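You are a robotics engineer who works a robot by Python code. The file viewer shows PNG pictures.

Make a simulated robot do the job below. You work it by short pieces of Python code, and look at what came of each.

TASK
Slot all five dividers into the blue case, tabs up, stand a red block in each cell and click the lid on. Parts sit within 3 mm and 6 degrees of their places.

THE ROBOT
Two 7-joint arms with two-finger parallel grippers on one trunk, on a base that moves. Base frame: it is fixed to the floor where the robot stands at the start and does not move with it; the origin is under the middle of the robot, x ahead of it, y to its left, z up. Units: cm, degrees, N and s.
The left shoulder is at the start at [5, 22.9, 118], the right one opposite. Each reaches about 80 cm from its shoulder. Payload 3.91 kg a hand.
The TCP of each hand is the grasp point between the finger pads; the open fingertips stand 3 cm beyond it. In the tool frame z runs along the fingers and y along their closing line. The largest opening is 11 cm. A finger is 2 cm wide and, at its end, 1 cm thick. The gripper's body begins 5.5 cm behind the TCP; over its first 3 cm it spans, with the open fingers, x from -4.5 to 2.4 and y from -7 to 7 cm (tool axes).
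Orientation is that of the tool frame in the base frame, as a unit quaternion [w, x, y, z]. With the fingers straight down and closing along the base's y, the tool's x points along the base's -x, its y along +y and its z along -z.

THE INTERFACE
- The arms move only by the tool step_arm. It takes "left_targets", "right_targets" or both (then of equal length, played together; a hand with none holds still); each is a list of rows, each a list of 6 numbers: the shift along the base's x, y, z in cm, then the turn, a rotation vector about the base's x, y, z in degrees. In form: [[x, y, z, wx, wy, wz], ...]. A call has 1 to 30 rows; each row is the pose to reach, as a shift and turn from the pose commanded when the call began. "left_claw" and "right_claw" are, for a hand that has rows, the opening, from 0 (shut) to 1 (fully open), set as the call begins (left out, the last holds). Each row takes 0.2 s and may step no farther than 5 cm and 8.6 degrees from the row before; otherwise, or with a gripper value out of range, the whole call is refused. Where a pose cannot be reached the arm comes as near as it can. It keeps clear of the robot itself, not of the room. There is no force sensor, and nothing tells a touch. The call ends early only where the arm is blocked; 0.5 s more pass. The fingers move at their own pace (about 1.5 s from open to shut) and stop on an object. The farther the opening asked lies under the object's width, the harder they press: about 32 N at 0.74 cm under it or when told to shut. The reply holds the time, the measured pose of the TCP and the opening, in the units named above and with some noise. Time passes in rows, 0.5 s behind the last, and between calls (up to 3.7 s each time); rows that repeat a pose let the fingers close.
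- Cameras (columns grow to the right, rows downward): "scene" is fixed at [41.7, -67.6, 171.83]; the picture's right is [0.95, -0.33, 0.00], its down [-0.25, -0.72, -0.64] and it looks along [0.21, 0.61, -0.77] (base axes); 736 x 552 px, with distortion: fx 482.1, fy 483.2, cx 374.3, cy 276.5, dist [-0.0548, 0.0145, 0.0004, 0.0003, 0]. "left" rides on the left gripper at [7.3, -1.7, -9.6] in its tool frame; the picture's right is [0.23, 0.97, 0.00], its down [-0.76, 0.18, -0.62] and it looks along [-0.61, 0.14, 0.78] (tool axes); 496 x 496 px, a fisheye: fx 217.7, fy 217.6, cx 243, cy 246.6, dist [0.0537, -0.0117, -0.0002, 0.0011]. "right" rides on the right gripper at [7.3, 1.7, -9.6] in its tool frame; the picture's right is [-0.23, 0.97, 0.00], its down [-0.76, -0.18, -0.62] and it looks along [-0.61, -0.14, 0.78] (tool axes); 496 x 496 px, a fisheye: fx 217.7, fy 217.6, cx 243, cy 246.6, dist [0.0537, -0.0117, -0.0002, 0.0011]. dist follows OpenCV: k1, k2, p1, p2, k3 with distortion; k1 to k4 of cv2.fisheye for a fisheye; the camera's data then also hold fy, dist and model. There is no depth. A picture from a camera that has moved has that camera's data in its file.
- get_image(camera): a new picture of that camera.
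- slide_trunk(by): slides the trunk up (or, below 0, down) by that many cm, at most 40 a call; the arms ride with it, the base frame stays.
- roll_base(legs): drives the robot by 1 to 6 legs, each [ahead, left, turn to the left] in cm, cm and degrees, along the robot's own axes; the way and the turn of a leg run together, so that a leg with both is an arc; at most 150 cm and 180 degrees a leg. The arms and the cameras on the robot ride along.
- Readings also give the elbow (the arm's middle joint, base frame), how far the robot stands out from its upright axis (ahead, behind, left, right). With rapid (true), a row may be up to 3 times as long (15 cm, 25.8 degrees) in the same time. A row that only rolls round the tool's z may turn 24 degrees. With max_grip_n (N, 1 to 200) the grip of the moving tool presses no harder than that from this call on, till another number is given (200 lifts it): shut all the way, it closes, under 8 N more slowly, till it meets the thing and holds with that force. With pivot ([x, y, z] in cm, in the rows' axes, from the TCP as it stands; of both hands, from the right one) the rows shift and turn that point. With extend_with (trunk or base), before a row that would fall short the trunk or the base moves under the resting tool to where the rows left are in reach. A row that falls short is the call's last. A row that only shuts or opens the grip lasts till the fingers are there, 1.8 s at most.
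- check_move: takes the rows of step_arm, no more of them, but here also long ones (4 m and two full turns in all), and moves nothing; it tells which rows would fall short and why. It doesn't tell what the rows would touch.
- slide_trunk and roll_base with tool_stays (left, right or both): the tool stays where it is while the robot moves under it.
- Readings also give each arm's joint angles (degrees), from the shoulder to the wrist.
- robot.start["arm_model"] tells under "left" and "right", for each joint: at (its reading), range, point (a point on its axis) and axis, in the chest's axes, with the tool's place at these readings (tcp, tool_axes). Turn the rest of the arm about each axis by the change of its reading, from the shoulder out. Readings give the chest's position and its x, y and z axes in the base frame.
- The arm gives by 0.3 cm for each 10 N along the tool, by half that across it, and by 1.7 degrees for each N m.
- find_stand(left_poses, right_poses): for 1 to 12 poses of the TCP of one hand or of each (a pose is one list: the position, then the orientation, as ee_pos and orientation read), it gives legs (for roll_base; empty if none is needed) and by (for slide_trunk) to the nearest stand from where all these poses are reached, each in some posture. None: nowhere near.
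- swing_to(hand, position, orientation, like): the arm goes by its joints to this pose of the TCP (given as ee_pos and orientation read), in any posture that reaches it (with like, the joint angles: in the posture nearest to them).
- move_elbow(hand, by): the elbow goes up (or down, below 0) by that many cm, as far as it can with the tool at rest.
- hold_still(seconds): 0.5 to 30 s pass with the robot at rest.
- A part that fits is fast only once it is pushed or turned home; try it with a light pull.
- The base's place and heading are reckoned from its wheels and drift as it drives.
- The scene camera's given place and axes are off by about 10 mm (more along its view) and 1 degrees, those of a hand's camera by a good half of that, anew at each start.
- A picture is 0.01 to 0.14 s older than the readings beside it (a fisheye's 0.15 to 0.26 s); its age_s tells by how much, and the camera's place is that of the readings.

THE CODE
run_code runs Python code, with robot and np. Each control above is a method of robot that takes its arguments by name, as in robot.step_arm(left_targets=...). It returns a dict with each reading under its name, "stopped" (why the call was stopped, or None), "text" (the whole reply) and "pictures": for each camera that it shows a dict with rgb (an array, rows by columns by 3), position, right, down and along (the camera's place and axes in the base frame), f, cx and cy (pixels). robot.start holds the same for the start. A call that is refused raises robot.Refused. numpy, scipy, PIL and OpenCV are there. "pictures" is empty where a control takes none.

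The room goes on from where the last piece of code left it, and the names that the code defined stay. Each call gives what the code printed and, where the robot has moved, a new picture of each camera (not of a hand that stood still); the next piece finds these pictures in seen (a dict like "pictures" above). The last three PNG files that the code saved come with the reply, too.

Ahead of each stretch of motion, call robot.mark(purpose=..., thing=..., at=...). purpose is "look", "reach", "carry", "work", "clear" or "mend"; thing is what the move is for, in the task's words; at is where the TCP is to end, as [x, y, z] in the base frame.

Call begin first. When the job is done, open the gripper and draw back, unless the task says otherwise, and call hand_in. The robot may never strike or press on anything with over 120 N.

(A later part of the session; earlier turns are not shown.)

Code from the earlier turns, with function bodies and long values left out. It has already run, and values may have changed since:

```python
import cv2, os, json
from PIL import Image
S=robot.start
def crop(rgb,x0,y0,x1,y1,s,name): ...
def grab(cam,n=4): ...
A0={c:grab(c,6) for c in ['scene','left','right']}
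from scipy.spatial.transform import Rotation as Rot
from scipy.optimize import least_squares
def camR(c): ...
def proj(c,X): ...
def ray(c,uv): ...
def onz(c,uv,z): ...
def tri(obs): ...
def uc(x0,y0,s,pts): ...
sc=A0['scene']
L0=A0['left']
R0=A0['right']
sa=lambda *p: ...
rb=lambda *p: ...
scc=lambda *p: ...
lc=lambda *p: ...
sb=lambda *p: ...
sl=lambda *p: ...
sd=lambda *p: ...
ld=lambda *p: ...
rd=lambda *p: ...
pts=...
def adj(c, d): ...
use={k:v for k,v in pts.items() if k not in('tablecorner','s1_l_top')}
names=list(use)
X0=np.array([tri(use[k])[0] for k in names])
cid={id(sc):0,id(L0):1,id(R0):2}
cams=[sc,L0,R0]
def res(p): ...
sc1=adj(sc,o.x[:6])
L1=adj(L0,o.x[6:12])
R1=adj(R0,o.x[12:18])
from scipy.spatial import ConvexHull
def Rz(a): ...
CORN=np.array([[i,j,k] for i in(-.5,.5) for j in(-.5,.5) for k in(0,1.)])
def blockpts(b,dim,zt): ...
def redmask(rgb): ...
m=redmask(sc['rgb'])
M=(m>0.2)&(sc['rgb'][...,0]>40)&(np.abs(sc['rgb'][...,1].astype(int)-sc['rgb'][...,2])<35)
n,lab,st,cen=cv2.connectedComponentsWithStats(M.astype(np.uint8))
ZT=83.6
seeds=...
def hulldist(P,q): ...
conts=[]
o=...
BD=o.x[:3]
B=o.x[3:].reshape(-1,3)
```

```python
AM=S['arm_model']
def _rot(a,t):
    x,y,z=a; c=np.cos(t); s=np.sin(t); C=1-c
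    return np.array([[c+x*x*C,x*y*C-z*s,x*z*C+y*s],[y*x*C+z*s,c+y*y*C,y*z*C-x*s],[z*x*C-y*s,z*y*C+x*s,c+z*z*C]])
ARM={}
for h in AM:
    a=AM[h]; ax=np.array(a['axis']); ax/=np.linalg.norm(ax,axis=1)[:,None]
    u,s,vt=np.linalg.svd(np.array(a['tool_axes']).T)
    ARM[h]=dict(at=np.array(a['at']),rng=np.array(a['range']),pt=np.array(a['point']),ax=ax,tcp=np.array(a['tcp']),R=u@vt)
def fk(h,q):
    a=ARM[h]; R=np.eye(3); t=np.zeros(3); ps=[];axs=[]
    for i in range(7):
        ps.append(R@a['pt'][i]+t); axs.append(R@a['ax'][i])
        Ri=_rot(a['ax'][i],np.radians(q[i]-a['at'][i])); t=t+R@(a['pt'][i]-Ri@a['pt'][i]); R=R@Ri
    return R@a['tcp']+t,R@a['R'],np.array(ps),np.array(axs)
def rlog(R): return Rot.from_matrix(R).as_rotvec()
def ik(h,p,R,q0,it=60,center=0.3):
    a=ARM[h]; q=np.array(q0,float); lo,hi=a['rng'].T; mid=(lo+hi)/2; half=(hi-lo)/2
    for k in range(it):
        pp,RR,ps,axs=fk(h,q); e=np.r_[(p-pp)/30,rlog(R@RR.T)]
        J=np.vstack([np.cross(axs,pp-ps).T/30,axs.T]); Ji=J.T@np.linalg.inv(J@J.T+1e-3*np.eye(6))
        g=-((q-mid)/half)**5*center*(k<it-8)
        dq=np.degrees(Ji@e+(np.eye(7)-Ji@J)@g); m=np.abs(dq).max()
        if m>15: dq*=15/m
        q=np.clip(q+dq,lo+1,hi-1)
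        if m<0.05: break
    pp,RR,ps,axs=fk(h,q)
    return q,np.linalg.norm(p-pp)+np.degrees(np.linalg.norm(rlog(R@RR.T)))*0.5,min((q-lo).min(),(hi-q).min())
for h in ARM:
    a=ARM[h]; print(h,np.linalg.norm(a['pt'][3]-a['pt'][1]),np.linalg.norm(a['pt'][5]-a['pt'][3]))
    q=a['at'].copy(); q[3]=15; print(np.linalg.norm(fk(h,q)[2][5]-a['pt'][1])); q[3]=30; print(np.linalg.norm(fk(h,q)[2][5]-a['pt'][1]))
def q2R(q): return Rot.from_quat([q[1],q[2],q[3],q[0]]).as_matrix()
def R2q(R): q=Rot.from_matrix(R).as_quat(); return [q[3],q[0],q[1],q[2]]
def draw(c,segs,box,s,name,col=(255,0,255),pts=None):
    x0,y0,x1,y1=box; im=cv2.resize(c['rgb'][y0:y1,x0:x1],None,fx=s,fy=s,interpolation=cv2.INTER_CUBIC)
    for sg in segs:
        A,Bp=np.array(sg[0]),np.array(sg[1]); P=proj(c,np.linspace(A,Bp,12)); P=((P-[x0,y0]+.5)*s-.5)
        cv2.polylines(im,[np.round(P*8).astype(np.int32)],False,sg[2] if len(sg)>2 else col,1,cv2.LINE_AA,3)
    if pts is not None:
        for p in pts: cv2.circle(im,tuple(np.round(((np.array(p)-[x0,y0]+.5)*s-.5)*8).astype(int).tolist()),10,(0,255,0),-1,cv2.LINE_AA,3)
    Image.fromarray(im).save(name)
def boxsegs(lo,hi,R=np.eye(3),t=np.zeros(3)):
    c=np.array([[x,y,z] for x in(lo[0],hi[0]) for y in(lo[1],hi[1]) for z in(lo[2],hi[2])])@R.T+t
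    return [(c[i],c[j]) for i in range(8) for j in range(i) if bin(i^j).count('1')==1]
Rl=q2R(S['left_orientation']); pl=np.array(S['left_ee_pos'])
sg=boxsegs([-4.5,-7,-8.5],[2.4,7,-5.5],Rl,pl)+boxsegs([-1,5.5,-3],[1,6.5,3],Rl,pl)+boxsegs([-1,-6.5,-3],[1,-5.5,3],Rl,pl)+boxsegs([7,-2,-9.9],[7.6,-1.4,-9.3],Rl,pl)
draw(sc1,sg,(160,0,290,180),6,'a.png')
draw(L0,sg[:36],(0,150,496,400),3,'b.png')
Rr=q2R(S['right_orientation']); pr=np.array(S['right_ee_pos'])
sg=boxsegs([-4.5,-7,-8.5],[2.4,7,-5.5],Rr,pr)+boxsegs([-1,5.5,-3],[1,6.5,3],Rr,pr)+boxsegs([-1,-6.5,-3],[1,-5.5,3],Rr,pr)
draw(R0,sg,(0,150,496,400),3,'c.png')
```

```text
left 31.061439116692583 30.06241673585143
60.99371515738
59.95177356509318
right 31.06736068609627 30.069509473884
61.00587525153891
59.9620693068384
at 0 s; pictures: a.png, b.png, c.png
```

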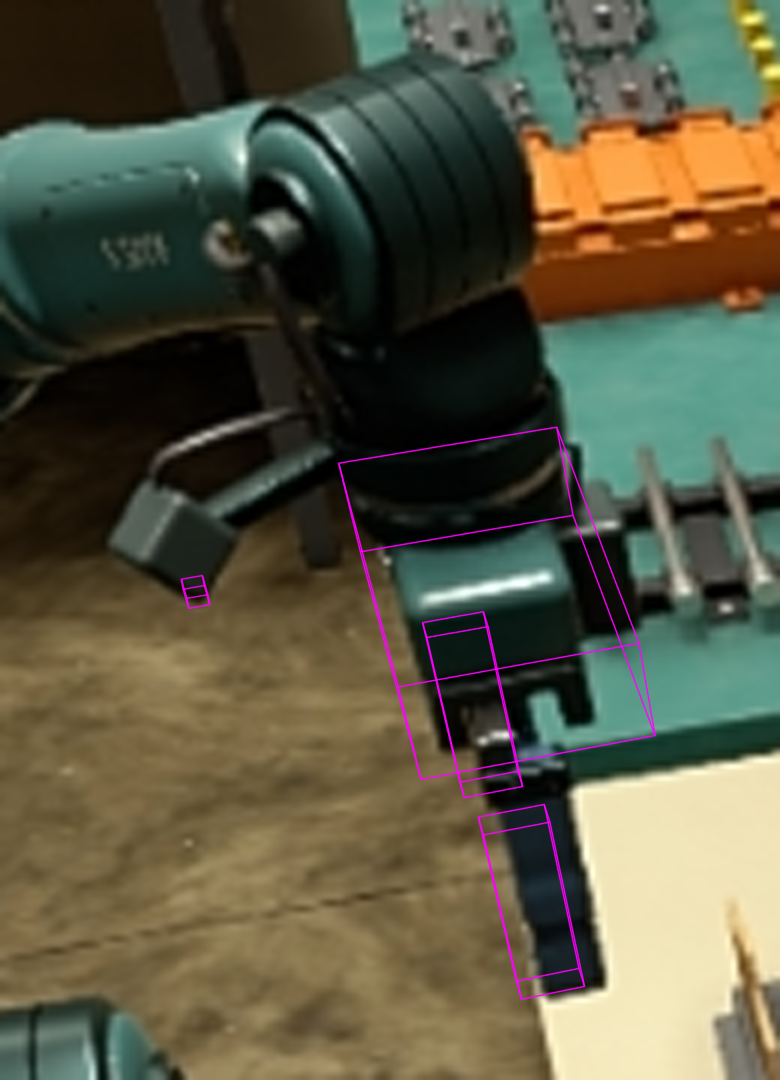

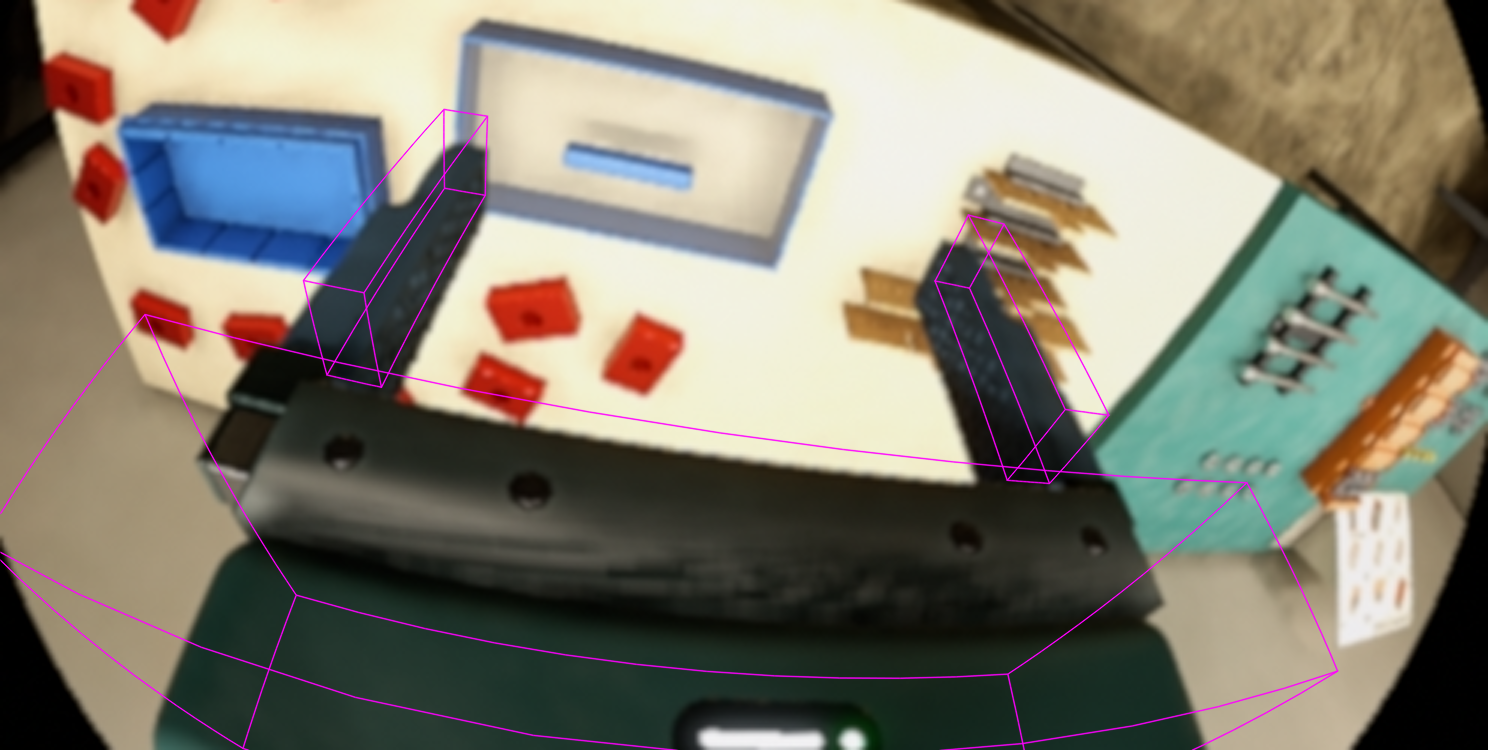

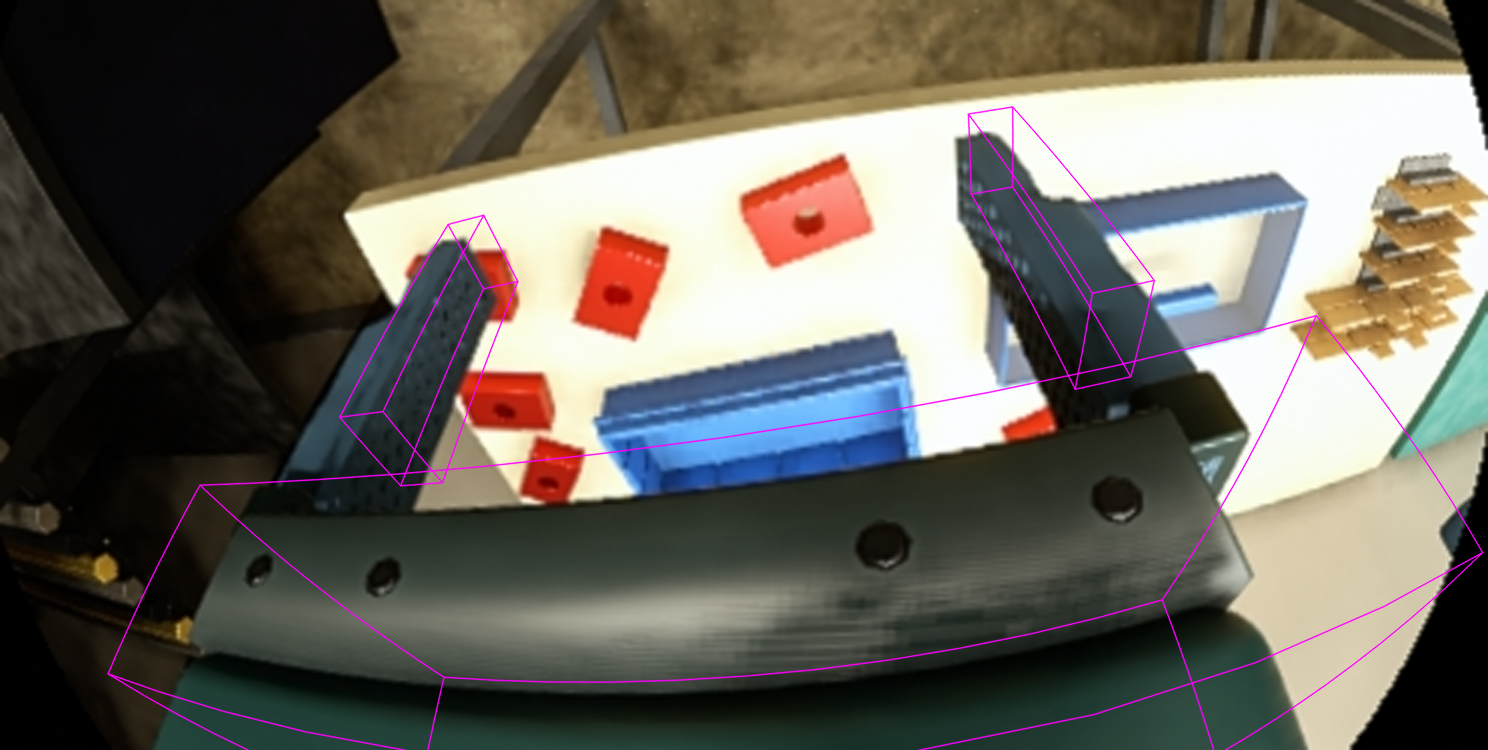

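```python
print('knees',tri([(R1,np.array([231,77.])),(L1,np.array([172,27.]))]),tri([(R1,np.array([323,64.])),(L1,np.array([256,42.]))]))
Z=np.array([0,0,1.])
def tool(z,y):
    z=np.array(z,float); z/=np.linalg.norm(z); y=np.array(y,float); y-=z*(y@z); y/=np.linalg.norm(y); return np.stack([np.cross(y,z),y,z],1)
def down(yaw): return Rz(yaw)@np.diag([-1,1,-1.])
def pickpose(b,end,cam_up,phi,u0=1.2,w0=1.3,dim=(7.5,5,2.4),zt=None):
    zt=ZT if zt is None else zt
    u=Rz(b[2]+180*end)[:,0]; ph=np.radians(phi); z=-Z*np.cos(ph)+u*np.sin(ph); x=(Z*np.sin(ph)+u*np.cos(ph))*(1 if cam_up else -1)
    tip=np.array([b[0],b[1],zt+dim[2]-w0])-u*(dim[0]/2-u0)
    return tip-3*z,np.stack([x,np.cross(z,x),z],1)
def placepose(xy,yaw,fwd,cam_up,phi,ztop,u0=1.2,w0=1.3,dim=(7.5,5,2.4)):
    n=Rz(yaw)[:,0]*(1 if fwd else -1); ph=np.radians(phi); z=n*np.cos(ph)-Z*np.sin(ph); x=(-n*np.sin(ph)-Z*np.cos(ph))*(1 if cam_up else -1)
    tip=np.array([xy[0],xy[1],ztop-u0])+n*(w0-dim[2]/2)
    return tip-3*z,np.stack([x,np.cross(z,x),z],1)
rng=np.random.default_rng(0)
def solve(h,p,R,ch,n=6):
    sh=np.array([5,22.9 if h=='left' else -22.9,0]); w=p-ch-19*R[:,2]
    if np.linalg.norm(w-sh)>60.3: return None
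    best=None
    for k in range(n):
        q0=ARM[h]['at'].copy(); q0[:4]=[70,25,-40,70]; q0[4]=[-60,60,-120][k%3]; q0[5]=[60,-60,60][k%3]; q0[6]=[-90,90][k//3%2]
        q,e,m=ik(h,p-ch,R,q0,it=40)
        if e<0.15 and (best is None or m>best[1]): best=(q,m)
    return best
import time; t0=time.time()
ch=np.array([27,-12,116.])
for i,b in enumerate(B):
    out=[]
    for h in('left','right'):
        for end in(0,1):
            for cu in(1,0):
                s=solve(h,*pickpose(b,end,cu,40),ch,3)
                if s: out.append(f"{h[0]} e{end} cu{cu} m{s[1]:.0f} {np.round(s[0]).astype(int).tolist()}")
    print(i+1,b); print('    '+'\n    '.join(out))
for h in('left','right'):
    for fwd in(1,0):
        for cu in(1,0):
            for xy in[(65,-10.5),(73,-28)]:
                s=solve(h,*placepose(xy,3.4,fwd,cu,40,ZT+9.8),ch,6); print(h,fwd,cu,xy,s and (np.round(s[0]),round(s[1])))
print(time.time()-t0)
```

```text
knees (array([ 16.51, -14.26,  45.81]), [array([ 0.9, -3.4]), array([-2. ,  2.6])]) (array([17.32, 15.03, 46.35]), [array([ 0.8, -2.4]), array([-1.6,  1.8])])
1 [ 48.65 -12.85 101.98]
    l e0 cu1 m2 [83, -21, -112, 87, -75, 105, -149]
    l e0 cu0 m3 [81, -20, -110, 87, 103, -107, -148]
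    r e0 cu1 m6 [28, 50, -62, 138, -113, 64, -30]
    r e0 cu0 m6 [25, 49, -59, 138, 67, -67, -31]
2 [ 51.54 -27.15 145.69]
    l e1 cu1 m11 [46, -4, -103, 123, 6, -104, -100]
    l e1 cu0 m17 [-9, -6, -74, 123, -32, -90, 26]
    r e0 cu1 m29 [57, 58, -78, 115, -72, 84, -95]
    r e0 cu0 m29 [53, 57, -73, 114, 106, -86, -94]
    r e1 cu1 m1 [92, -11, -133, 143, 65, -102, 14]
    r e1 cu0 m1 [95, -13, -133, 143, -114, 99, 16]
3 [ 48.97 -39.23  78.39]
    l e1 cu1 m19 [58, -4, -92, 101, -124, 56, 3]
    l e1 cu0 m18 [46, -5, -83, 101, 51, -66, -5]
    r e0 cu1 m12 [27, 111, -77, 132, -42, 29, -104]
    r e0 cu0 m12 [49, 110, -94, 132, 126, -35, -94]
    r e1 cu1 m10 [92, 29, -127, 134, 85, -98, 29]
    r e1 cu0 m10 [93, 28, -128, 134, 85, -97, -151]
4 [ 61.64 -41.5   78.55]
    l e1 cu1 m15 [66, -8, -90, 75, -99, 50, -24]
    l e1 cu0 m14 [57, -9, -79, 75, 71, -59, -27]
    r e0 cu1 m33 [-4, 94, -27, 111, -50, 46, -87]
    r e0 cu0 m33 [5, 93, -36, 111, 129, -46, -86]
    r e1 cu1 m14 [93, 34, -122, 112, 81, -101, 2]
    r e1 cu0 m16 [95, 33, -124, 112, -97, 99, 2]
5 [ 72.31 -42.08 143.69]
    l e1 cu1 m2 [65, -21, -93, 68, 31, -66, -117]
    l e1 cu0 m1 [55, -22, -83, 68, 21, -70, 54]
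    r e0 cu1 m11 [76, 38, -94, 43, -62, 104, -139]
    r e0 cu0 m10 [76, 38, -91, 43, -64, 105, 41]
    r e1 cu1 m17 [56, 57, -83, 127, 24, -96, -73]
    r e1 cu0 m17 [0, 4, -8, 127, -24, -96, 36]
6 [ 90.07 -39.32  80.14]
    
7 [ 89.16 -24.88 101.21]
    l e1 cu1 m22 [71, -1, -78, 37, -80, 54, -53]
    l e1 cu0 m19 [65, -4, -57, 37, 79, -61, -53]
8 [ 84.96 -12.15 120.44]
    l e1 cu1 m54 [66, 31, -81, 85, -105, 45, -8]
    l e1 cu0 m46 [46, 23, -49, 85, 59, -64, -18]
9 [ 96.14 -10.8  115.02]
    l e1 cu1 m34 [71, 11, -74, 36, -80, 54, -53]
    l e1 cu0 m29 [63, 6, -45, 36, 73, -63, -54]
10 [89.16  3.44 67.25]
    l e0 cu1 m22 [80, -1, -104, 47, -124, 93, 121]
    l e0 cu0 m21 [83, -2, -112, 47, -116, 90, -57]
    r e0 cu1 m23 [71, 0, -83, 47, -91, 45, -28]
    r e0 cu0 m20 [62, -3, -61, 47, 69, -55, -30]
11 [ 77.85   6.36 111.49]
    l e0 cu1 m7 [82, 1, -109, 47, 82, -108, -23]
    l e0 cu0 m10 [85, 0, -115, 47, -92, 105, -22]
    l e1 cu1 m48 [50, 59, -64, 96, -82, 52, -46]
    l e1 cu0 m48 [32, 50, -36, 96, 85, -67, -46]
    r e0 cu1 m13 [72, -10, -80, 32, -71, 70, -80]
    r e0 cu0 m12 [67, -11, -64, 32, 92, -75, -79]
12 [ 81.23  16.8  162.23]
    l e1 cu1 m33 [40, 68, -58, 111, -130, 45, 30]
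    l e1 cu0 m33 [13, 51, -19, 111, 46, -62, 12]
left 1 1 (65, -10.5) (array([ 110.,   -3., -124.,  130., -131.,   90.,  -35.]), 14)
left 1 1 (73, -28) (array([  73.,  -15.,  -94.,   85.,   25., -100.,  100.]), 8)
left 1 0 (65, -10.5) (array([ 101.,    3., -119.,  130., -136.,   98.,  138.]), 14)
left 1 0 (73, -28) (array([ 79., -16., -99.,  85.,  32., -98., -75.]), 7)
left 0 1 (65, -10.5) (array([  88.,    7., -106.,   61.,  -43.,  103.,   56.]), 12)
left 0 1 (73, -28) None
left 0 0 (65, -10.5) (array([  85.,    7., -102.,   61.,  -46.,  105., -122.]), 10)
left 0 0 (73, -28) None
right 1 1 (65, -10.5) (array([ 108.,   -3., -122.,  129., -135.,   88.,  -41.]), 15)
right 1 1 (73, -28) (array([ 51.,  51., -71., 136.,  16., -84.,  75.]), 8)
right 1 0 (65, -10.5) (array([ 100.,    1., -117.,  129., -139.,   95.,  132.]), 15)
right 1 0 (73, -28) (array([  59.,   53.,  -80.,  136.,   17.,  -82., -100.]), 8)
right 0 1 (65, -10.5) (array([  87.,   -2., -107.,   52.,  -43.,  108.,   51.]), 7)
right 0 1 (73, -28) None
right 0 0 (65, -10.5) (array([  85.,   -2., -103.,   52.,  -47.,  109., -127.]), 6)
right 0 0 (73, -28) None
5.279340744018555
at 0 s; pictures: none, as the robot has not moved
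```

```python
for h in ARM:
    p,R,ps,axs=fk(h,np.zeros(7)); print(h,p); print(R); print(np.c_[ps,axs])
print(robot.check_move(left_targets=[[5,0,-5,0,0,0]]))
```

```text
left [  4.98  22.89 -79.99]
[[-1. -0. -0.]
 [-0.  1.  0.]
 [ 0.  0. -1.]]
[[  5.    16.46   0.     0.    -1.     0.  ]
 [  5.    22.9    0.     1.     0.    -0.  ]
 [  5.    22.9   -9.3    0.     0.     1.  ]
 [  7.    22.89 -31.     0.    -1.     0.  ]
 [  5.01  22.89 -40.59   0.     0.     1.  ]
 [  4.99  22.89 -60.99   0.    -1.     0.  ]
 [  4.98  22.88 -66.49   0.    -0.     1.  ]]
right [  4.99 -22.88 -80.01]
[[-1. -0. -0.]
 [-0.  1.  0.]
 [ 0.  0. -1.]]
[[  5.   -16.46   0.     0.    -1.     0.  ]
 [  5.   -22.9    0.    -1.     0.     0.  ]
 [  5.   -22.9   -9.3   -0.     0.    -1.  ]
 [  6.99 -22.89 -31.    -0.    -1.    -0.  ]
 [  5.   -22.89 -40.6   -0.    -0.    -1.  ]
 [  4.99 -22.89 -61.01  -0.    -1.    -0.  ]
 [  4.99 -22.88 -66.51  -0.     0.    -1.  ]]
{'stopped': None, 'text': 'every row is in reach', 'every row is in reach': '', 'pictures': {}}
at 0 s; pictures: scene
```

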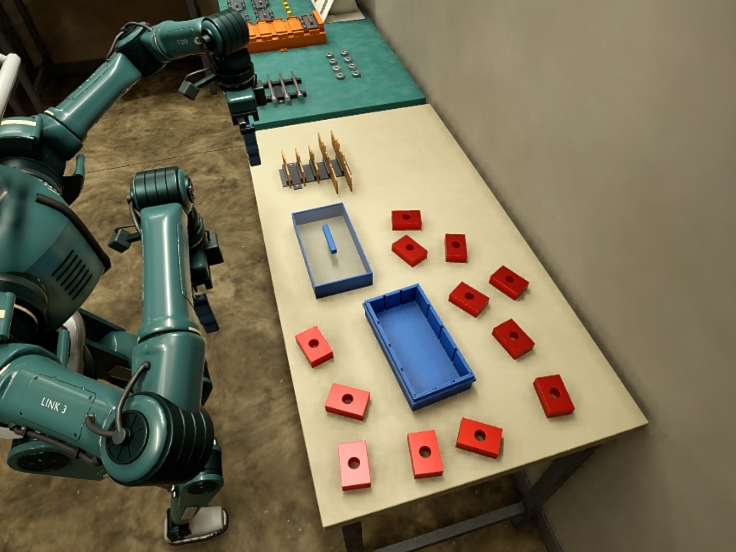

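```python
LO=np.array([-66,-23,-147,2,-164,-115,-172.]); HI=np.array([170,147,147,144,164,115,172.])
MY=np.diag([1,-1,1.]); R00=np.diag([-1,1,-1.])
PSI=np.radians(np.arange(-180,180,5.))
def Ry(a): c,s=np.cos(a),np.sin(a); return np.array([[c,0,s],[0,1,0],[-s,0,c]])
_q4=np.radians(np.linspace(8,150,300)); _d=np.array([np.linalg.norm(np.array([2,0,-31])+Ry(-a)@np.array([-2,0,-30])) for a in _q4])
def torso_d(P):
    def bx(c,h,r):
        q=np.abs(P-c)-(np.array(h)-r); return np.linalg.norm(np.maximum(q,0),axis=-1)+np.minimum(q.max(-1),0)-r
    return np.minimum(np.minimum(bx([2,0,-1],[15,14,14],6),bx([0,0,-30],[11,13,20],8)),bx([2,0,25],[12,10,14],8))
GP=np.array([[x,y,z] for x in(-4.5,2.4) for y in(-7,0,7) for z in(-5.5,-10)]+[[10.3,y,z] for y in(-3.5,3.5) for z in(-11.3,)]+[[8.3,y,z] for y in(-3.5,3.5) for z in(-9,-14)]+[[0,0,3]])
def aik(h,p,R):
    # p,R in chest axes. returns q (n,7), joint margin, torso clearance, elbow
    if h=='right': p=MY@p; R=MY@R@MY
    Sh=np.array([5,22.9,0]); W=p-19*R[:,2]; v=W-Sh; d=np.linalg.norm(v)
    if d>60.6 or d<_d[-1]: return None
    q4=np.interp(-d,-_d,_q4); w0=np.array([2,0,-31])+Ry(-q4)@np.array([-2,0,-30]); a=w0/np.linalg.norm(w0); b=v/d
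    ax=np.cross(a,b); R0_=Rot.from_rotvec(ax/max(np.linalg.norm(ax),1e-9)*np.arccos(np.clip(a@b,-1,1)))
    Rs=(Rot.from_rotvec(PSI[:,None]*b)*R0_).as_matrix()
    q2=np.arcsin(np.clip(-Rs[:,1,2],-1,1)); q1=-np.arctan2(Rs[:,0,2],Rs[:,2,2]); q3=np.arctan2(Rs[:,1,0],Rs[:,1,1])
    Rw=np.transpose(Rs@Ry(-q4),(0,2,1))@(R@R00)
    be=np.arccos(np.clip(Rw[:,2,2],-1,1)); al=np.arctan2(Rw[:,1,2],Rw[:,0,2]); ga=np.arctan2(Rw[:,2,1],-Rw[:,2,0])
    E=Sh+Rs@np.array([2,0,-31.])
    t=np.linspace(0,1,5)[:,None,None]
    cl=np.minimum(torso_d(E+t*(W-E)).min(0),torso_d(Sh+(0.5+t/2)*(E-Sh)).min(0))-5
    cl=np.minimum(cl,torso_d(p+GP@R.T).min())
    Q=[]
    for s1 in(0,1):
        sh=np.stack([q1,q2,q3],1) if s1==0 else np.stack([q1+np.pi,np.pi-q2,q3+np.pi],1)
        for s in(0,1):
            wr=np.stack([al,-be,ga],1) if s==0 else np.stack([al+np.pi,be,ga+np.pi],1)
            Q.append(np.c_[sh,np.full(len(PSI),q4),wr])
    Q=(np.degrees(np.concatenate(Q))+180)%360-180
    m=np.minimum(Q-LO,HI-Q).min(1); cl=np.tile(cl,4); E=np.tile(E,(4,1))
    if h=='right': E=E@MY
    return Q,m,cl,E
def feas(h,p,R,st,mm=5,cc=1.5):
    Rb=Rz(st[2]); s=aik(h,Rb.T@(p-np.array([st[0],st[1],st[3]])),Rb.T@R)
    if s is None: return np.zeros((0,7))
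    Q,m,cl,E=s; return Q[(m>mm)&(cl>cc)&(E[:,2]+st[3]>ZT+16)]
Q=feas('left',pl,Rl,(0,0,0,118)); print(Q[np.argmin(np.abs(Q-ARM['left']['at']).max(1))])
Q=feas('right',pr,Rr,(0,0,0,118)); print(Q[np.argmin(np.abs(Q-ARM['right']['at']).max(1))])
CASE=np.array([68.75,-19.5,3.3])
def cell(i,j): return CASE[:2]+(Rz(CASE[2])@[(i-1)*3.95,(j-1.5)*6.0,0])[:2]
WQ=np.array([1.5,1.5,1,1.2,.7,.8,.5])
def blockopts(st,phis=(35,45),cells=((1,1.5),),hands=('left','right'),blocks=range(12)):
    PL={}
    for h in hands:
        for phi in phis:
            for cu in(0,1):
                for fw in(0,1):
                    for c in cells: PL[h,phi,cu,fw,c]=feas(h,*placepose(cell(*c),CASE[2],fw,cu,phi,ZT+9.5),st)
    out={}
    for i in blocks:
        L=[]
        for h in hands:
            for phi in phis:
                for cu in(0,1):
                    for end in(0,1):
                        pp,RR=pickpose(B[i],end,cu,phi); Qa=feas(h,pp,RR,st)
                        if not len(Qa): continue
                        for fw in(0,1):
                            for c in cells:
                                Qb=PL[h,phi,cu,fw,c]
                                if not len(Qb): continue
                                D=np.linalg.norm((Qa[:,None]-Qb[None])*WQ,axis=2); a,b=np.unravel_index(D.argmin(),D.shape)
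                                L.append((round(D.min()),h,phi,cu,end,fw,c,Qa[a].round(),Qb[b].round()))
        L.sort(key=lambda x:x[0]); out[i]=L
    return out
t0=time.time(); RES=[]
for bx in(14,20,26):
    for by in(-36,-26,-16,-6,4):
        for hd in(-30,0,30):
            for cz in(116,126):
                o=blockopts((bx,by,hd,cz),phis=(45,)); c=[o[i][0][0] if o[i] else 0 for i in range(12)]
                RES.append((sum(x>0 for x in c),bx,by,hd,cz,c))
print(time.time()-t0)
RES.sort(key=lambda r:(-r[0],sum(r[5])))
for r in RES[:30]: print(r)
```

```text
[ 111.16   36.5   -82.72   91.8   -71.44  108.68 -120.38]
[106.77  44.21 -78.54 124.7  -66.5  101.58 -95.97]
7.180154085159302
(12, 26, -16, -30, 116, [65, 70, 63, 78, 79, 100, 81, 104, 90, 62, 66, 86])
(12, 26, -26, 0, 116, [74, 77, 59, 71, 78, 115, 80, 98, 87, 66, 63, 123])
(12, 26, 4, 30, 126, [110, 96, 108, 85, 97, 87, 78, 86, 95, 66, 63, 120])
(12, 26, -26, -30, 126, [107, 99, 104, 85, 93, 91, 82, 92, 99, 63, 62, 120])
(12, 26, 4, 30, 116, [112, 92, 134, 87, 99, 80, 76, 87, 93, 66, 64, 124])
(12, 20, 4, 30, 116, [113, 94, 130, 90, 101, 95, 76, 84, 91, 67, 63, 113])
(12, 26, -36, -30, 126, [113, 97, 115, 90, 101, 82, 76, 84, 104, 68, 64, 124])
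(12, 26, -36, -30, 116, [121, 99, 148, 93, 102, 75, 74, 84, 101, 67, 63, 114])
(12, 20, -36, -30, 116, [116, 99, 132, 95, 108, 88, 74, 80, 108, 69, 65, 110])
(11, 26, -6, -30, 116, [64, 77, 63, 78, 80, 0, 80, 112, 92, 62, 66, 76])
(11, 20, -16, -30, 116, [63, 73, 65, 80, 79, 0, 79, 94, 88, 63, 63, 115])
(11, 20, -16, -30, 126, [61, 85, 66, 79, 77, 0, 79, 91, 91, 62, 61, 110])
(11, 20, -6, -30, 126, [61, 76, 66, 80, 78, 0, 81, 94, 87, 63, 63, 129])
(11, 26, 4, -30, 116, [62, 89, 64, 77, 82, 0, 85, 109, 104, 64, 70, 78])
(11, 26, -36, 0, 116, [74, 75, 61, 72, 78, 98, 80, 96, 0, 69, 64, 120])
(11, 26, -16, 0, 116, [72, 80, 58, 71, 82, 0, 82, 93, 87, 68, 64, 132])
(11, 20, -26, -30, 126, [77, 97, 64, 78, 91, 0, 78, 83, 99, 65, 62, 107])
(11, 20, -6, -30, 116, [62, 85, 65, 78, 80, 0, 83, 99, 89, 63, 65, 133])
(11, 26, -16, -30, 126, [63, 74, 65, 81, 77, 0, 83, 102, 95, 61, 63, 141])
(11, 26, -26, 30, 116, [101, 99, 58, 70, 84, 71, 86, 91, 0, 76, 88, 98])
(11, 26, -6, -30, 126, [63, 84, 64, 79, 78, 0, 81, 111, 93, 60, 64, 180])
(11, 26, -26, 30, 126, [83, 98, 58, 70, 78, 112, 94, 103, 0, 77, 97, 105])
(11, 26, -26, -30, 116, [110, 101, 0, 87, 93, 84, 81, 93, 93, 64, 64, 122])
(11, 20, -26, -30, 116, [108, 99, 113, 91, 96, 0, 76, 84, 93, 65, 62, 109])
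(11, 26, 4, -30, 126, [62, 79, 65, 82, 80, 0, 96, 97, 97, 99, 96, 147])
(11, 26, -6, 30, 116, [0, 95, 131, 92, 96, 73, 74, 85, 110, 75, 70, 130])
(11, 20, 4, -30, 116, [61, 79, 64, 80, 82, 0, 98, 98, 97, 110, 113, 168])
(11, 20, -6, 30, 116, [124, 96, 133, 96, 112, 85, 75, 80, 0, 71, 66, 120])
(11, 26, -6, 30, 126, [161, 94, 113, 89, 102, 81, 79, 87, 0, 74, 69, 134])
(10, 20, 4, 30, 126, [65, 86, 62, 81, 78, 0, 79, 82, 0, 67, 63, 109])
at 0 s; pictures: none, as the robot has not moved
```

```python
st=(23,-10,0,118)
for nm,p in [('rack long2',(72.3,46.4,89)),('rack s1',(56,47,89)),('above',(68,30,100)),('case',(70.7,-19.4,89)),('case s',(69.1,-25.4,89)),('case s',(68.4,-13.4,89))]:
    for yaw in(-90,0,90,180):
        Q=feas('left',np.array(p),down(yaw),st); Q=Q[Q[:,5]>0]
        if len(Q):
            m=np.minimum(Q-LO,HI-Q).min(1); print(nm,yaw,len(Q),Q[m.argmax()].round(),m.max().round())
        else: print(nm,yaw,None)
```

```text
rack long2 -90 48 [  85.   62. -104.   53.  -81.   74.   80.] 41.0
rack long2 0 36 [ 87.  12. 108.  53.  82.  74. 116.] 35.0
rack long2 90 48 [  85.   62. -104.   53.  -81.   74. -100.] 41.0
rack long2 180 48 [  85.   62. -104.   53.  -81.   74.  -10.] 41.0
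rack s1 -90 51 [ 20.  96. -44.  92. -85.  66.  88.] 49.0
rack s1 0 32 [ 97.  10. 114.  92.  84.  64.  81.] 33.0
rack s1 90 29 [ 20.  96. -44.  92. -85.  66. -92.] 49.0
rack s1 180 51 [ 20.  96. -44.  92. -85.  66.  -2.] 49.0
above -90 23 [ 111.   69. -115.   97.  -83.   84.  116.] 31.0
above 0 22 [  90.   71.  -89.   97.  -90.   92. -154.] 18.0
above 90 23 [ 111.   69. -115.   97.  -83.   84.  -64.] 31.0
above 180 23 [ 111.   69. -115.   97.  -83.   84.   26.] 31.0
case -90 21 [  69.   -7.  -77.   62. -116.   93.  155.] 16.0
case 0 21 [  76.   -6.  -89.   62. -103.   86. -112.] 17.0
case 90 21 [  76.   -6.  -89.   62. -103.   86.  -22.] 17.0
case 180 21 [  76.   -6.  -89.   62. -103.   86.   68.] 17.0
case s -90 None
case s 0 None
case s 90 None
case s 180 None
case s -90 21 [ 107.   -6. -133.   80.  -59.   52.  158.] 14.0
case s 0 21 [  79.    7.  -93.   80. -100.   83. -106.] 30.0
case s 90 21 [  79.    7.  -93.   80. -100.   83.  -16.] 30.0
case s 180 21 [  79.    7.  -93.   80. -100.   83.   74.] 30.0
at 0 s; pictures: none, as the robot has not moved
```

```python
for st in[(23,-13,0,118),(24,-14,0,118),(24,-15,0,118),(24,-13,0,118)]:
  print(st)
  for nm,p,yaw in [('rack long2',(72.3,46.4,88.5),88),('rack s1',(56,47,88.5),88),('case',(70.7,-19.4,88.5),93),('case',(66.7,-19.6,88.5),93),('case s',(69.1,-25.4,88.5),3),('case s up',(69.1,-25.4,97),3),('case s',(68.4,-13.4,88.5),3)]:
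        Q=feas('left',np.array(p),down(yaw),st,cc=0); Q=Q[(Q[:,5]>0)&(Q[:,2]<0)]
        if len(Q):
            m=np.minimum(Q-LO,HI-Q).min(1); print('  ',nm,yaw,len(Q),Q[m.argmax()].round(),m.max().round())
        else: print('  ',nm,yaw,None)
Rw=tool([0,.707,-.707],[-1,0,0]); print(Rw)
Q=feas('right',np.array([67,-41,101.]),Rw,(24,-14,0,118)); print(Q[np.argsort(np.abs(Q-ARM['right']['at']).max(1))[:3]])
Rw=tool([0,.707,-.707],[1,0,0]); print(Rw)
Q=feas('right',np.array([67,-41,101.]),Rw,(24,-14,0,118)); print(Q[np.argsort(np.abs(Q-ARM['right']['at']).max(1))[:3]])
```

```text
(23, -13, 0, 118)
   rack long2 88 22 [  84.   59. -107.   42.  -75.   73. -110.] 40.0
   rack s1 88 18 [   4.   96.  -31.   85.  -81.   64. -101.] 51.0
   case 93 23 [  77.   -0.  -91.   68. -102.   84.  -18.] 23.0
   case 93 22 [  73.    2.  -88.   78. -107.   88.  -11.] 25.0
   case s 3 18 [  77.  -11.  -92.   58. -102.   84. -107.] 12.0
   case s up 3 19 [  86.  -10.  -88.   63.  -95.   90. -105.] 13.0
   case s 3 20 [  83.   12. -100.   85.  -96.   78. -103.] 35.0
(24, -14, 0, 118)
   rack long2 88 21 [  81.   61. -100.   43.  -79.   75. -111.] 40.0
   rack s1 88 19 [  12.   97.  -40.   84.  -80.   63. -103.] 50.0
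   case 93 22 [  74.    2.  -88.   73. -105.   87.  -16.] 25.0
   case 93 21 [  77.    4.  -93.   83. -103.   84.   -8.] 27.0
   case s 3 22 [  75.   -8.  -89.   64. -105.   86. -104.] 15.0
   case s up 3 19 [  86.   -7.  -89.   68.  -94.   90. -102.] 16.0
   case s 3 20 [  83.   14. -101.   89.  -96.   78. -101.] 37.0
(24, -15, 0, 118)
   rack long2 88 22 [  75.   60.  -87.   39.  -87.   78. -114.] 37.0
   rack s1 88 20 [   7.   97.  -36.   82.  -78.   63. -106.] 50.0
   case 93 22 [  75.    4.  -88.   75. -105.   86.  -16.] 27.0
   case 93 20 [  77.    6.  -94.   85. -102.   84.   -8.] 29.0
   case s 3 22 [  75.   -6.  -90.   67. -105.   86. -104.] 17.0
   case s up 3 20 [  87.   -5.  -90.   70.  -93.   89. -101.] 18.0
   case s 3 20 [  87.   15. -106.   90.  -93.   74. -101.] 38.0
(24, -13, 0, 118)
   rack long2 88 21 [  81.   62.  -99.   47.  -81.   75. -108.] 40.0
   rack s1 88 19 [  17.   97.  -45.   87.  -81.   63. -101.] 50.0
   case 93 22 [  77.    0.  -92.   71. -102.   84.  -16.] 23.0
   case 93 22 [  73.    3.  -88.   81. -107.   88.   -9.] 26.0
   case s 3 20 [  74.  -10.  -88.   62. -106.   87. -105.] 13.0
   case s up 3 18 [  86.   -9.  -88.   66.  -95.   90. -102.] 14.0
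   case s 3 20 [  83.   12. -100.   87.  -97.   78. -101.] 35.0
[[-0.   -1.    0.  ]
 [-0.71  0.    0.71]
 [-0.71  0.   -0.71]]
[[-38.8  140.39  -0.17 100.72  14.05  53.3   57.3 ]
 [-38.93 136.6    3.17 100.72   8.04  52.55  62.11]
 [-39.4  132.82   6.77 100.72   1.91  52.21  67.02]]
[[-0.    1.    0.  ]
 [ 0.71  0.    0.71]
 [ 0.71  0.   -0.71]]
[[ 79.08  73.9  -83.33 100.72 -51.14  69.07 -72.66]
 [ 92.73  73.79 -99.71 100.72 -46.97  66.12 -75.43]
 [ 66.19  72.94 -67.72 100.72 -55.09  72.19 -70.18]]
at 0 s; pictures: none, as the robot has not moved
```

```python
VIEWS=[]
for c in('scene','left','right'):
    v=A0[c]; v['cam']=c; v['stand']=0; v['tag']='start'; VIEWS.append(v)
robot.mark(purpose='reach',thing='dividers',at=[69.2,2.4,118.9])
r=robot.roll_base(legs=[[24,-14,0]]); print(r['text']); LAST=r
STAND=1
def snap(cam,tag,n=5):
    v=grab(cam,n); v['cam']=cam; v['stand']=STAND; v['tag']=tag; VIEWS.append(v); return v
for c in('scene','left','right'): snap(c,'stand1')
print(VIEWS[-1]['R'].keys())
```

```text
time_s: 2.0
left_ee_pos: [69.46, 2.31, 118.84]
left_orientation: [0.0, -0.001, 1.0, -0.001]
left_finger_gap: 11.01
left_joint angles: [111.7, 36.4, -83.3, 91.6, -71.1, 108.5, -120.5]
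left_elbow: [53.55, 25.82, 127.77]
right_ee_pos: [56.45, -28.31, 112.97]
right_orientation: [0.0, 0.0, 1.0, 0.0]
right_finger_gap: 11.0
right_joint angles: [104.1, 43.9, -75.5, 124.8, -67.3, 103.4, -95.0]
right_elbow: [51.96, -57.05, 124.54]
trunk travel left (down, up): [-40.0, 10.3]
robot x, y, heading: [24.48, -14.05, -0.4]
stands out: [49.8, 29.5, 46.3, 49.4]
chest position: [24.26, -14.05, 117.95]
chest axes: [[1.0, -0.0008, 0.0008], [0.0008, 1.0, -0.0005], [-0.0008, 0.0005, 1.0]]
dict_keys(['stopped', 'text', 'taken', 'pictures'])
at 2 s; pictures: scene, right, left
```

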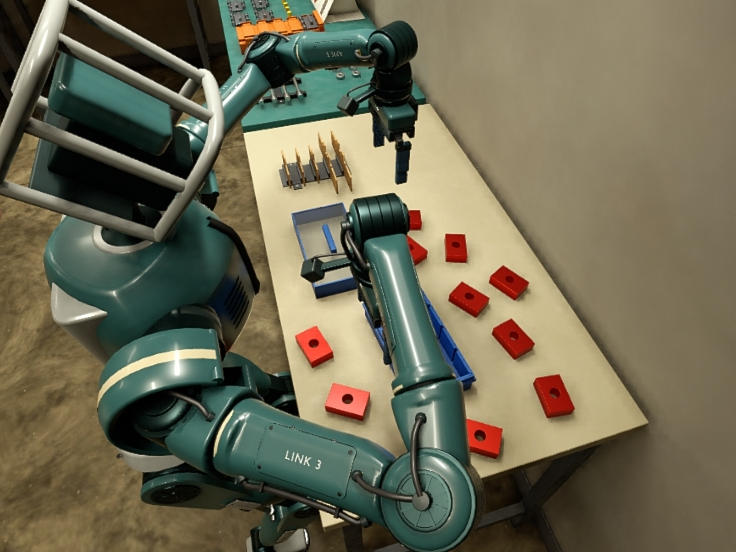

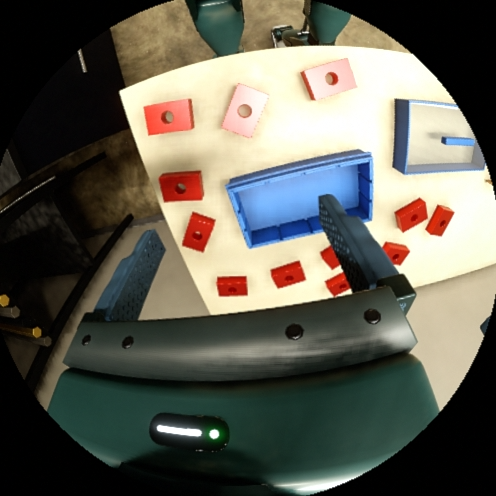

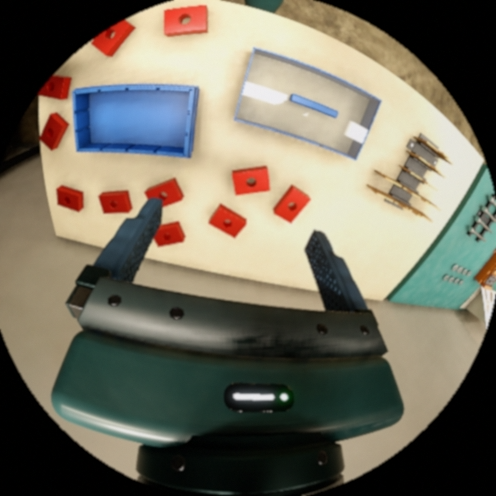

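```python
for i in range(6):
    p=robot.get_image(camera='right')['pictures']['right']; print(np.round(p['position'],3).tolist(),p['right'].tolist(),p['along'].tolist(),p['age_s'])
sc2,L2,R2=VIEWS[3:6]
crop(R2['rgb'],215,135,390,260,7,'a.png')
crop(L2['rgb'],355,120,460,230,9,'b.png')
crop(L2['rgb'],65,70,210,170,8,'c.png')
```

```text
[49.31, -26.58, 122.56] [0.2275, 0.9738, 0.0001] [0.6069, -0.1417, -0.782] 0.227
[49.31, -26.58, 122.56] [0.2275, 0.9738, 0.0001] [0.6069, -0.1417, -0.782] 0.227
[49.31, -26.58, 122.56] [0.2275, 0.9738, 0.0001] [0.6069, -0.1417, -0.782] 0.227
[49.31, -26.58, 122.56] [0.2275, 0.9738, 0.0001] [0.6069, -0.1417, -0.782] 0.227
[49.31, -26.58, 122.56] [0.2275, 0.9738, 0.0001] [0.6069, -0.1417, -0.782] 0.227
[49.31, -26.58, 122.56] [0.2275, 0.9738, 0.0001] [0.6069, -0.1417, -0.782] 0.227
at 2 s; pictures: a.png, b.png, c.png
```

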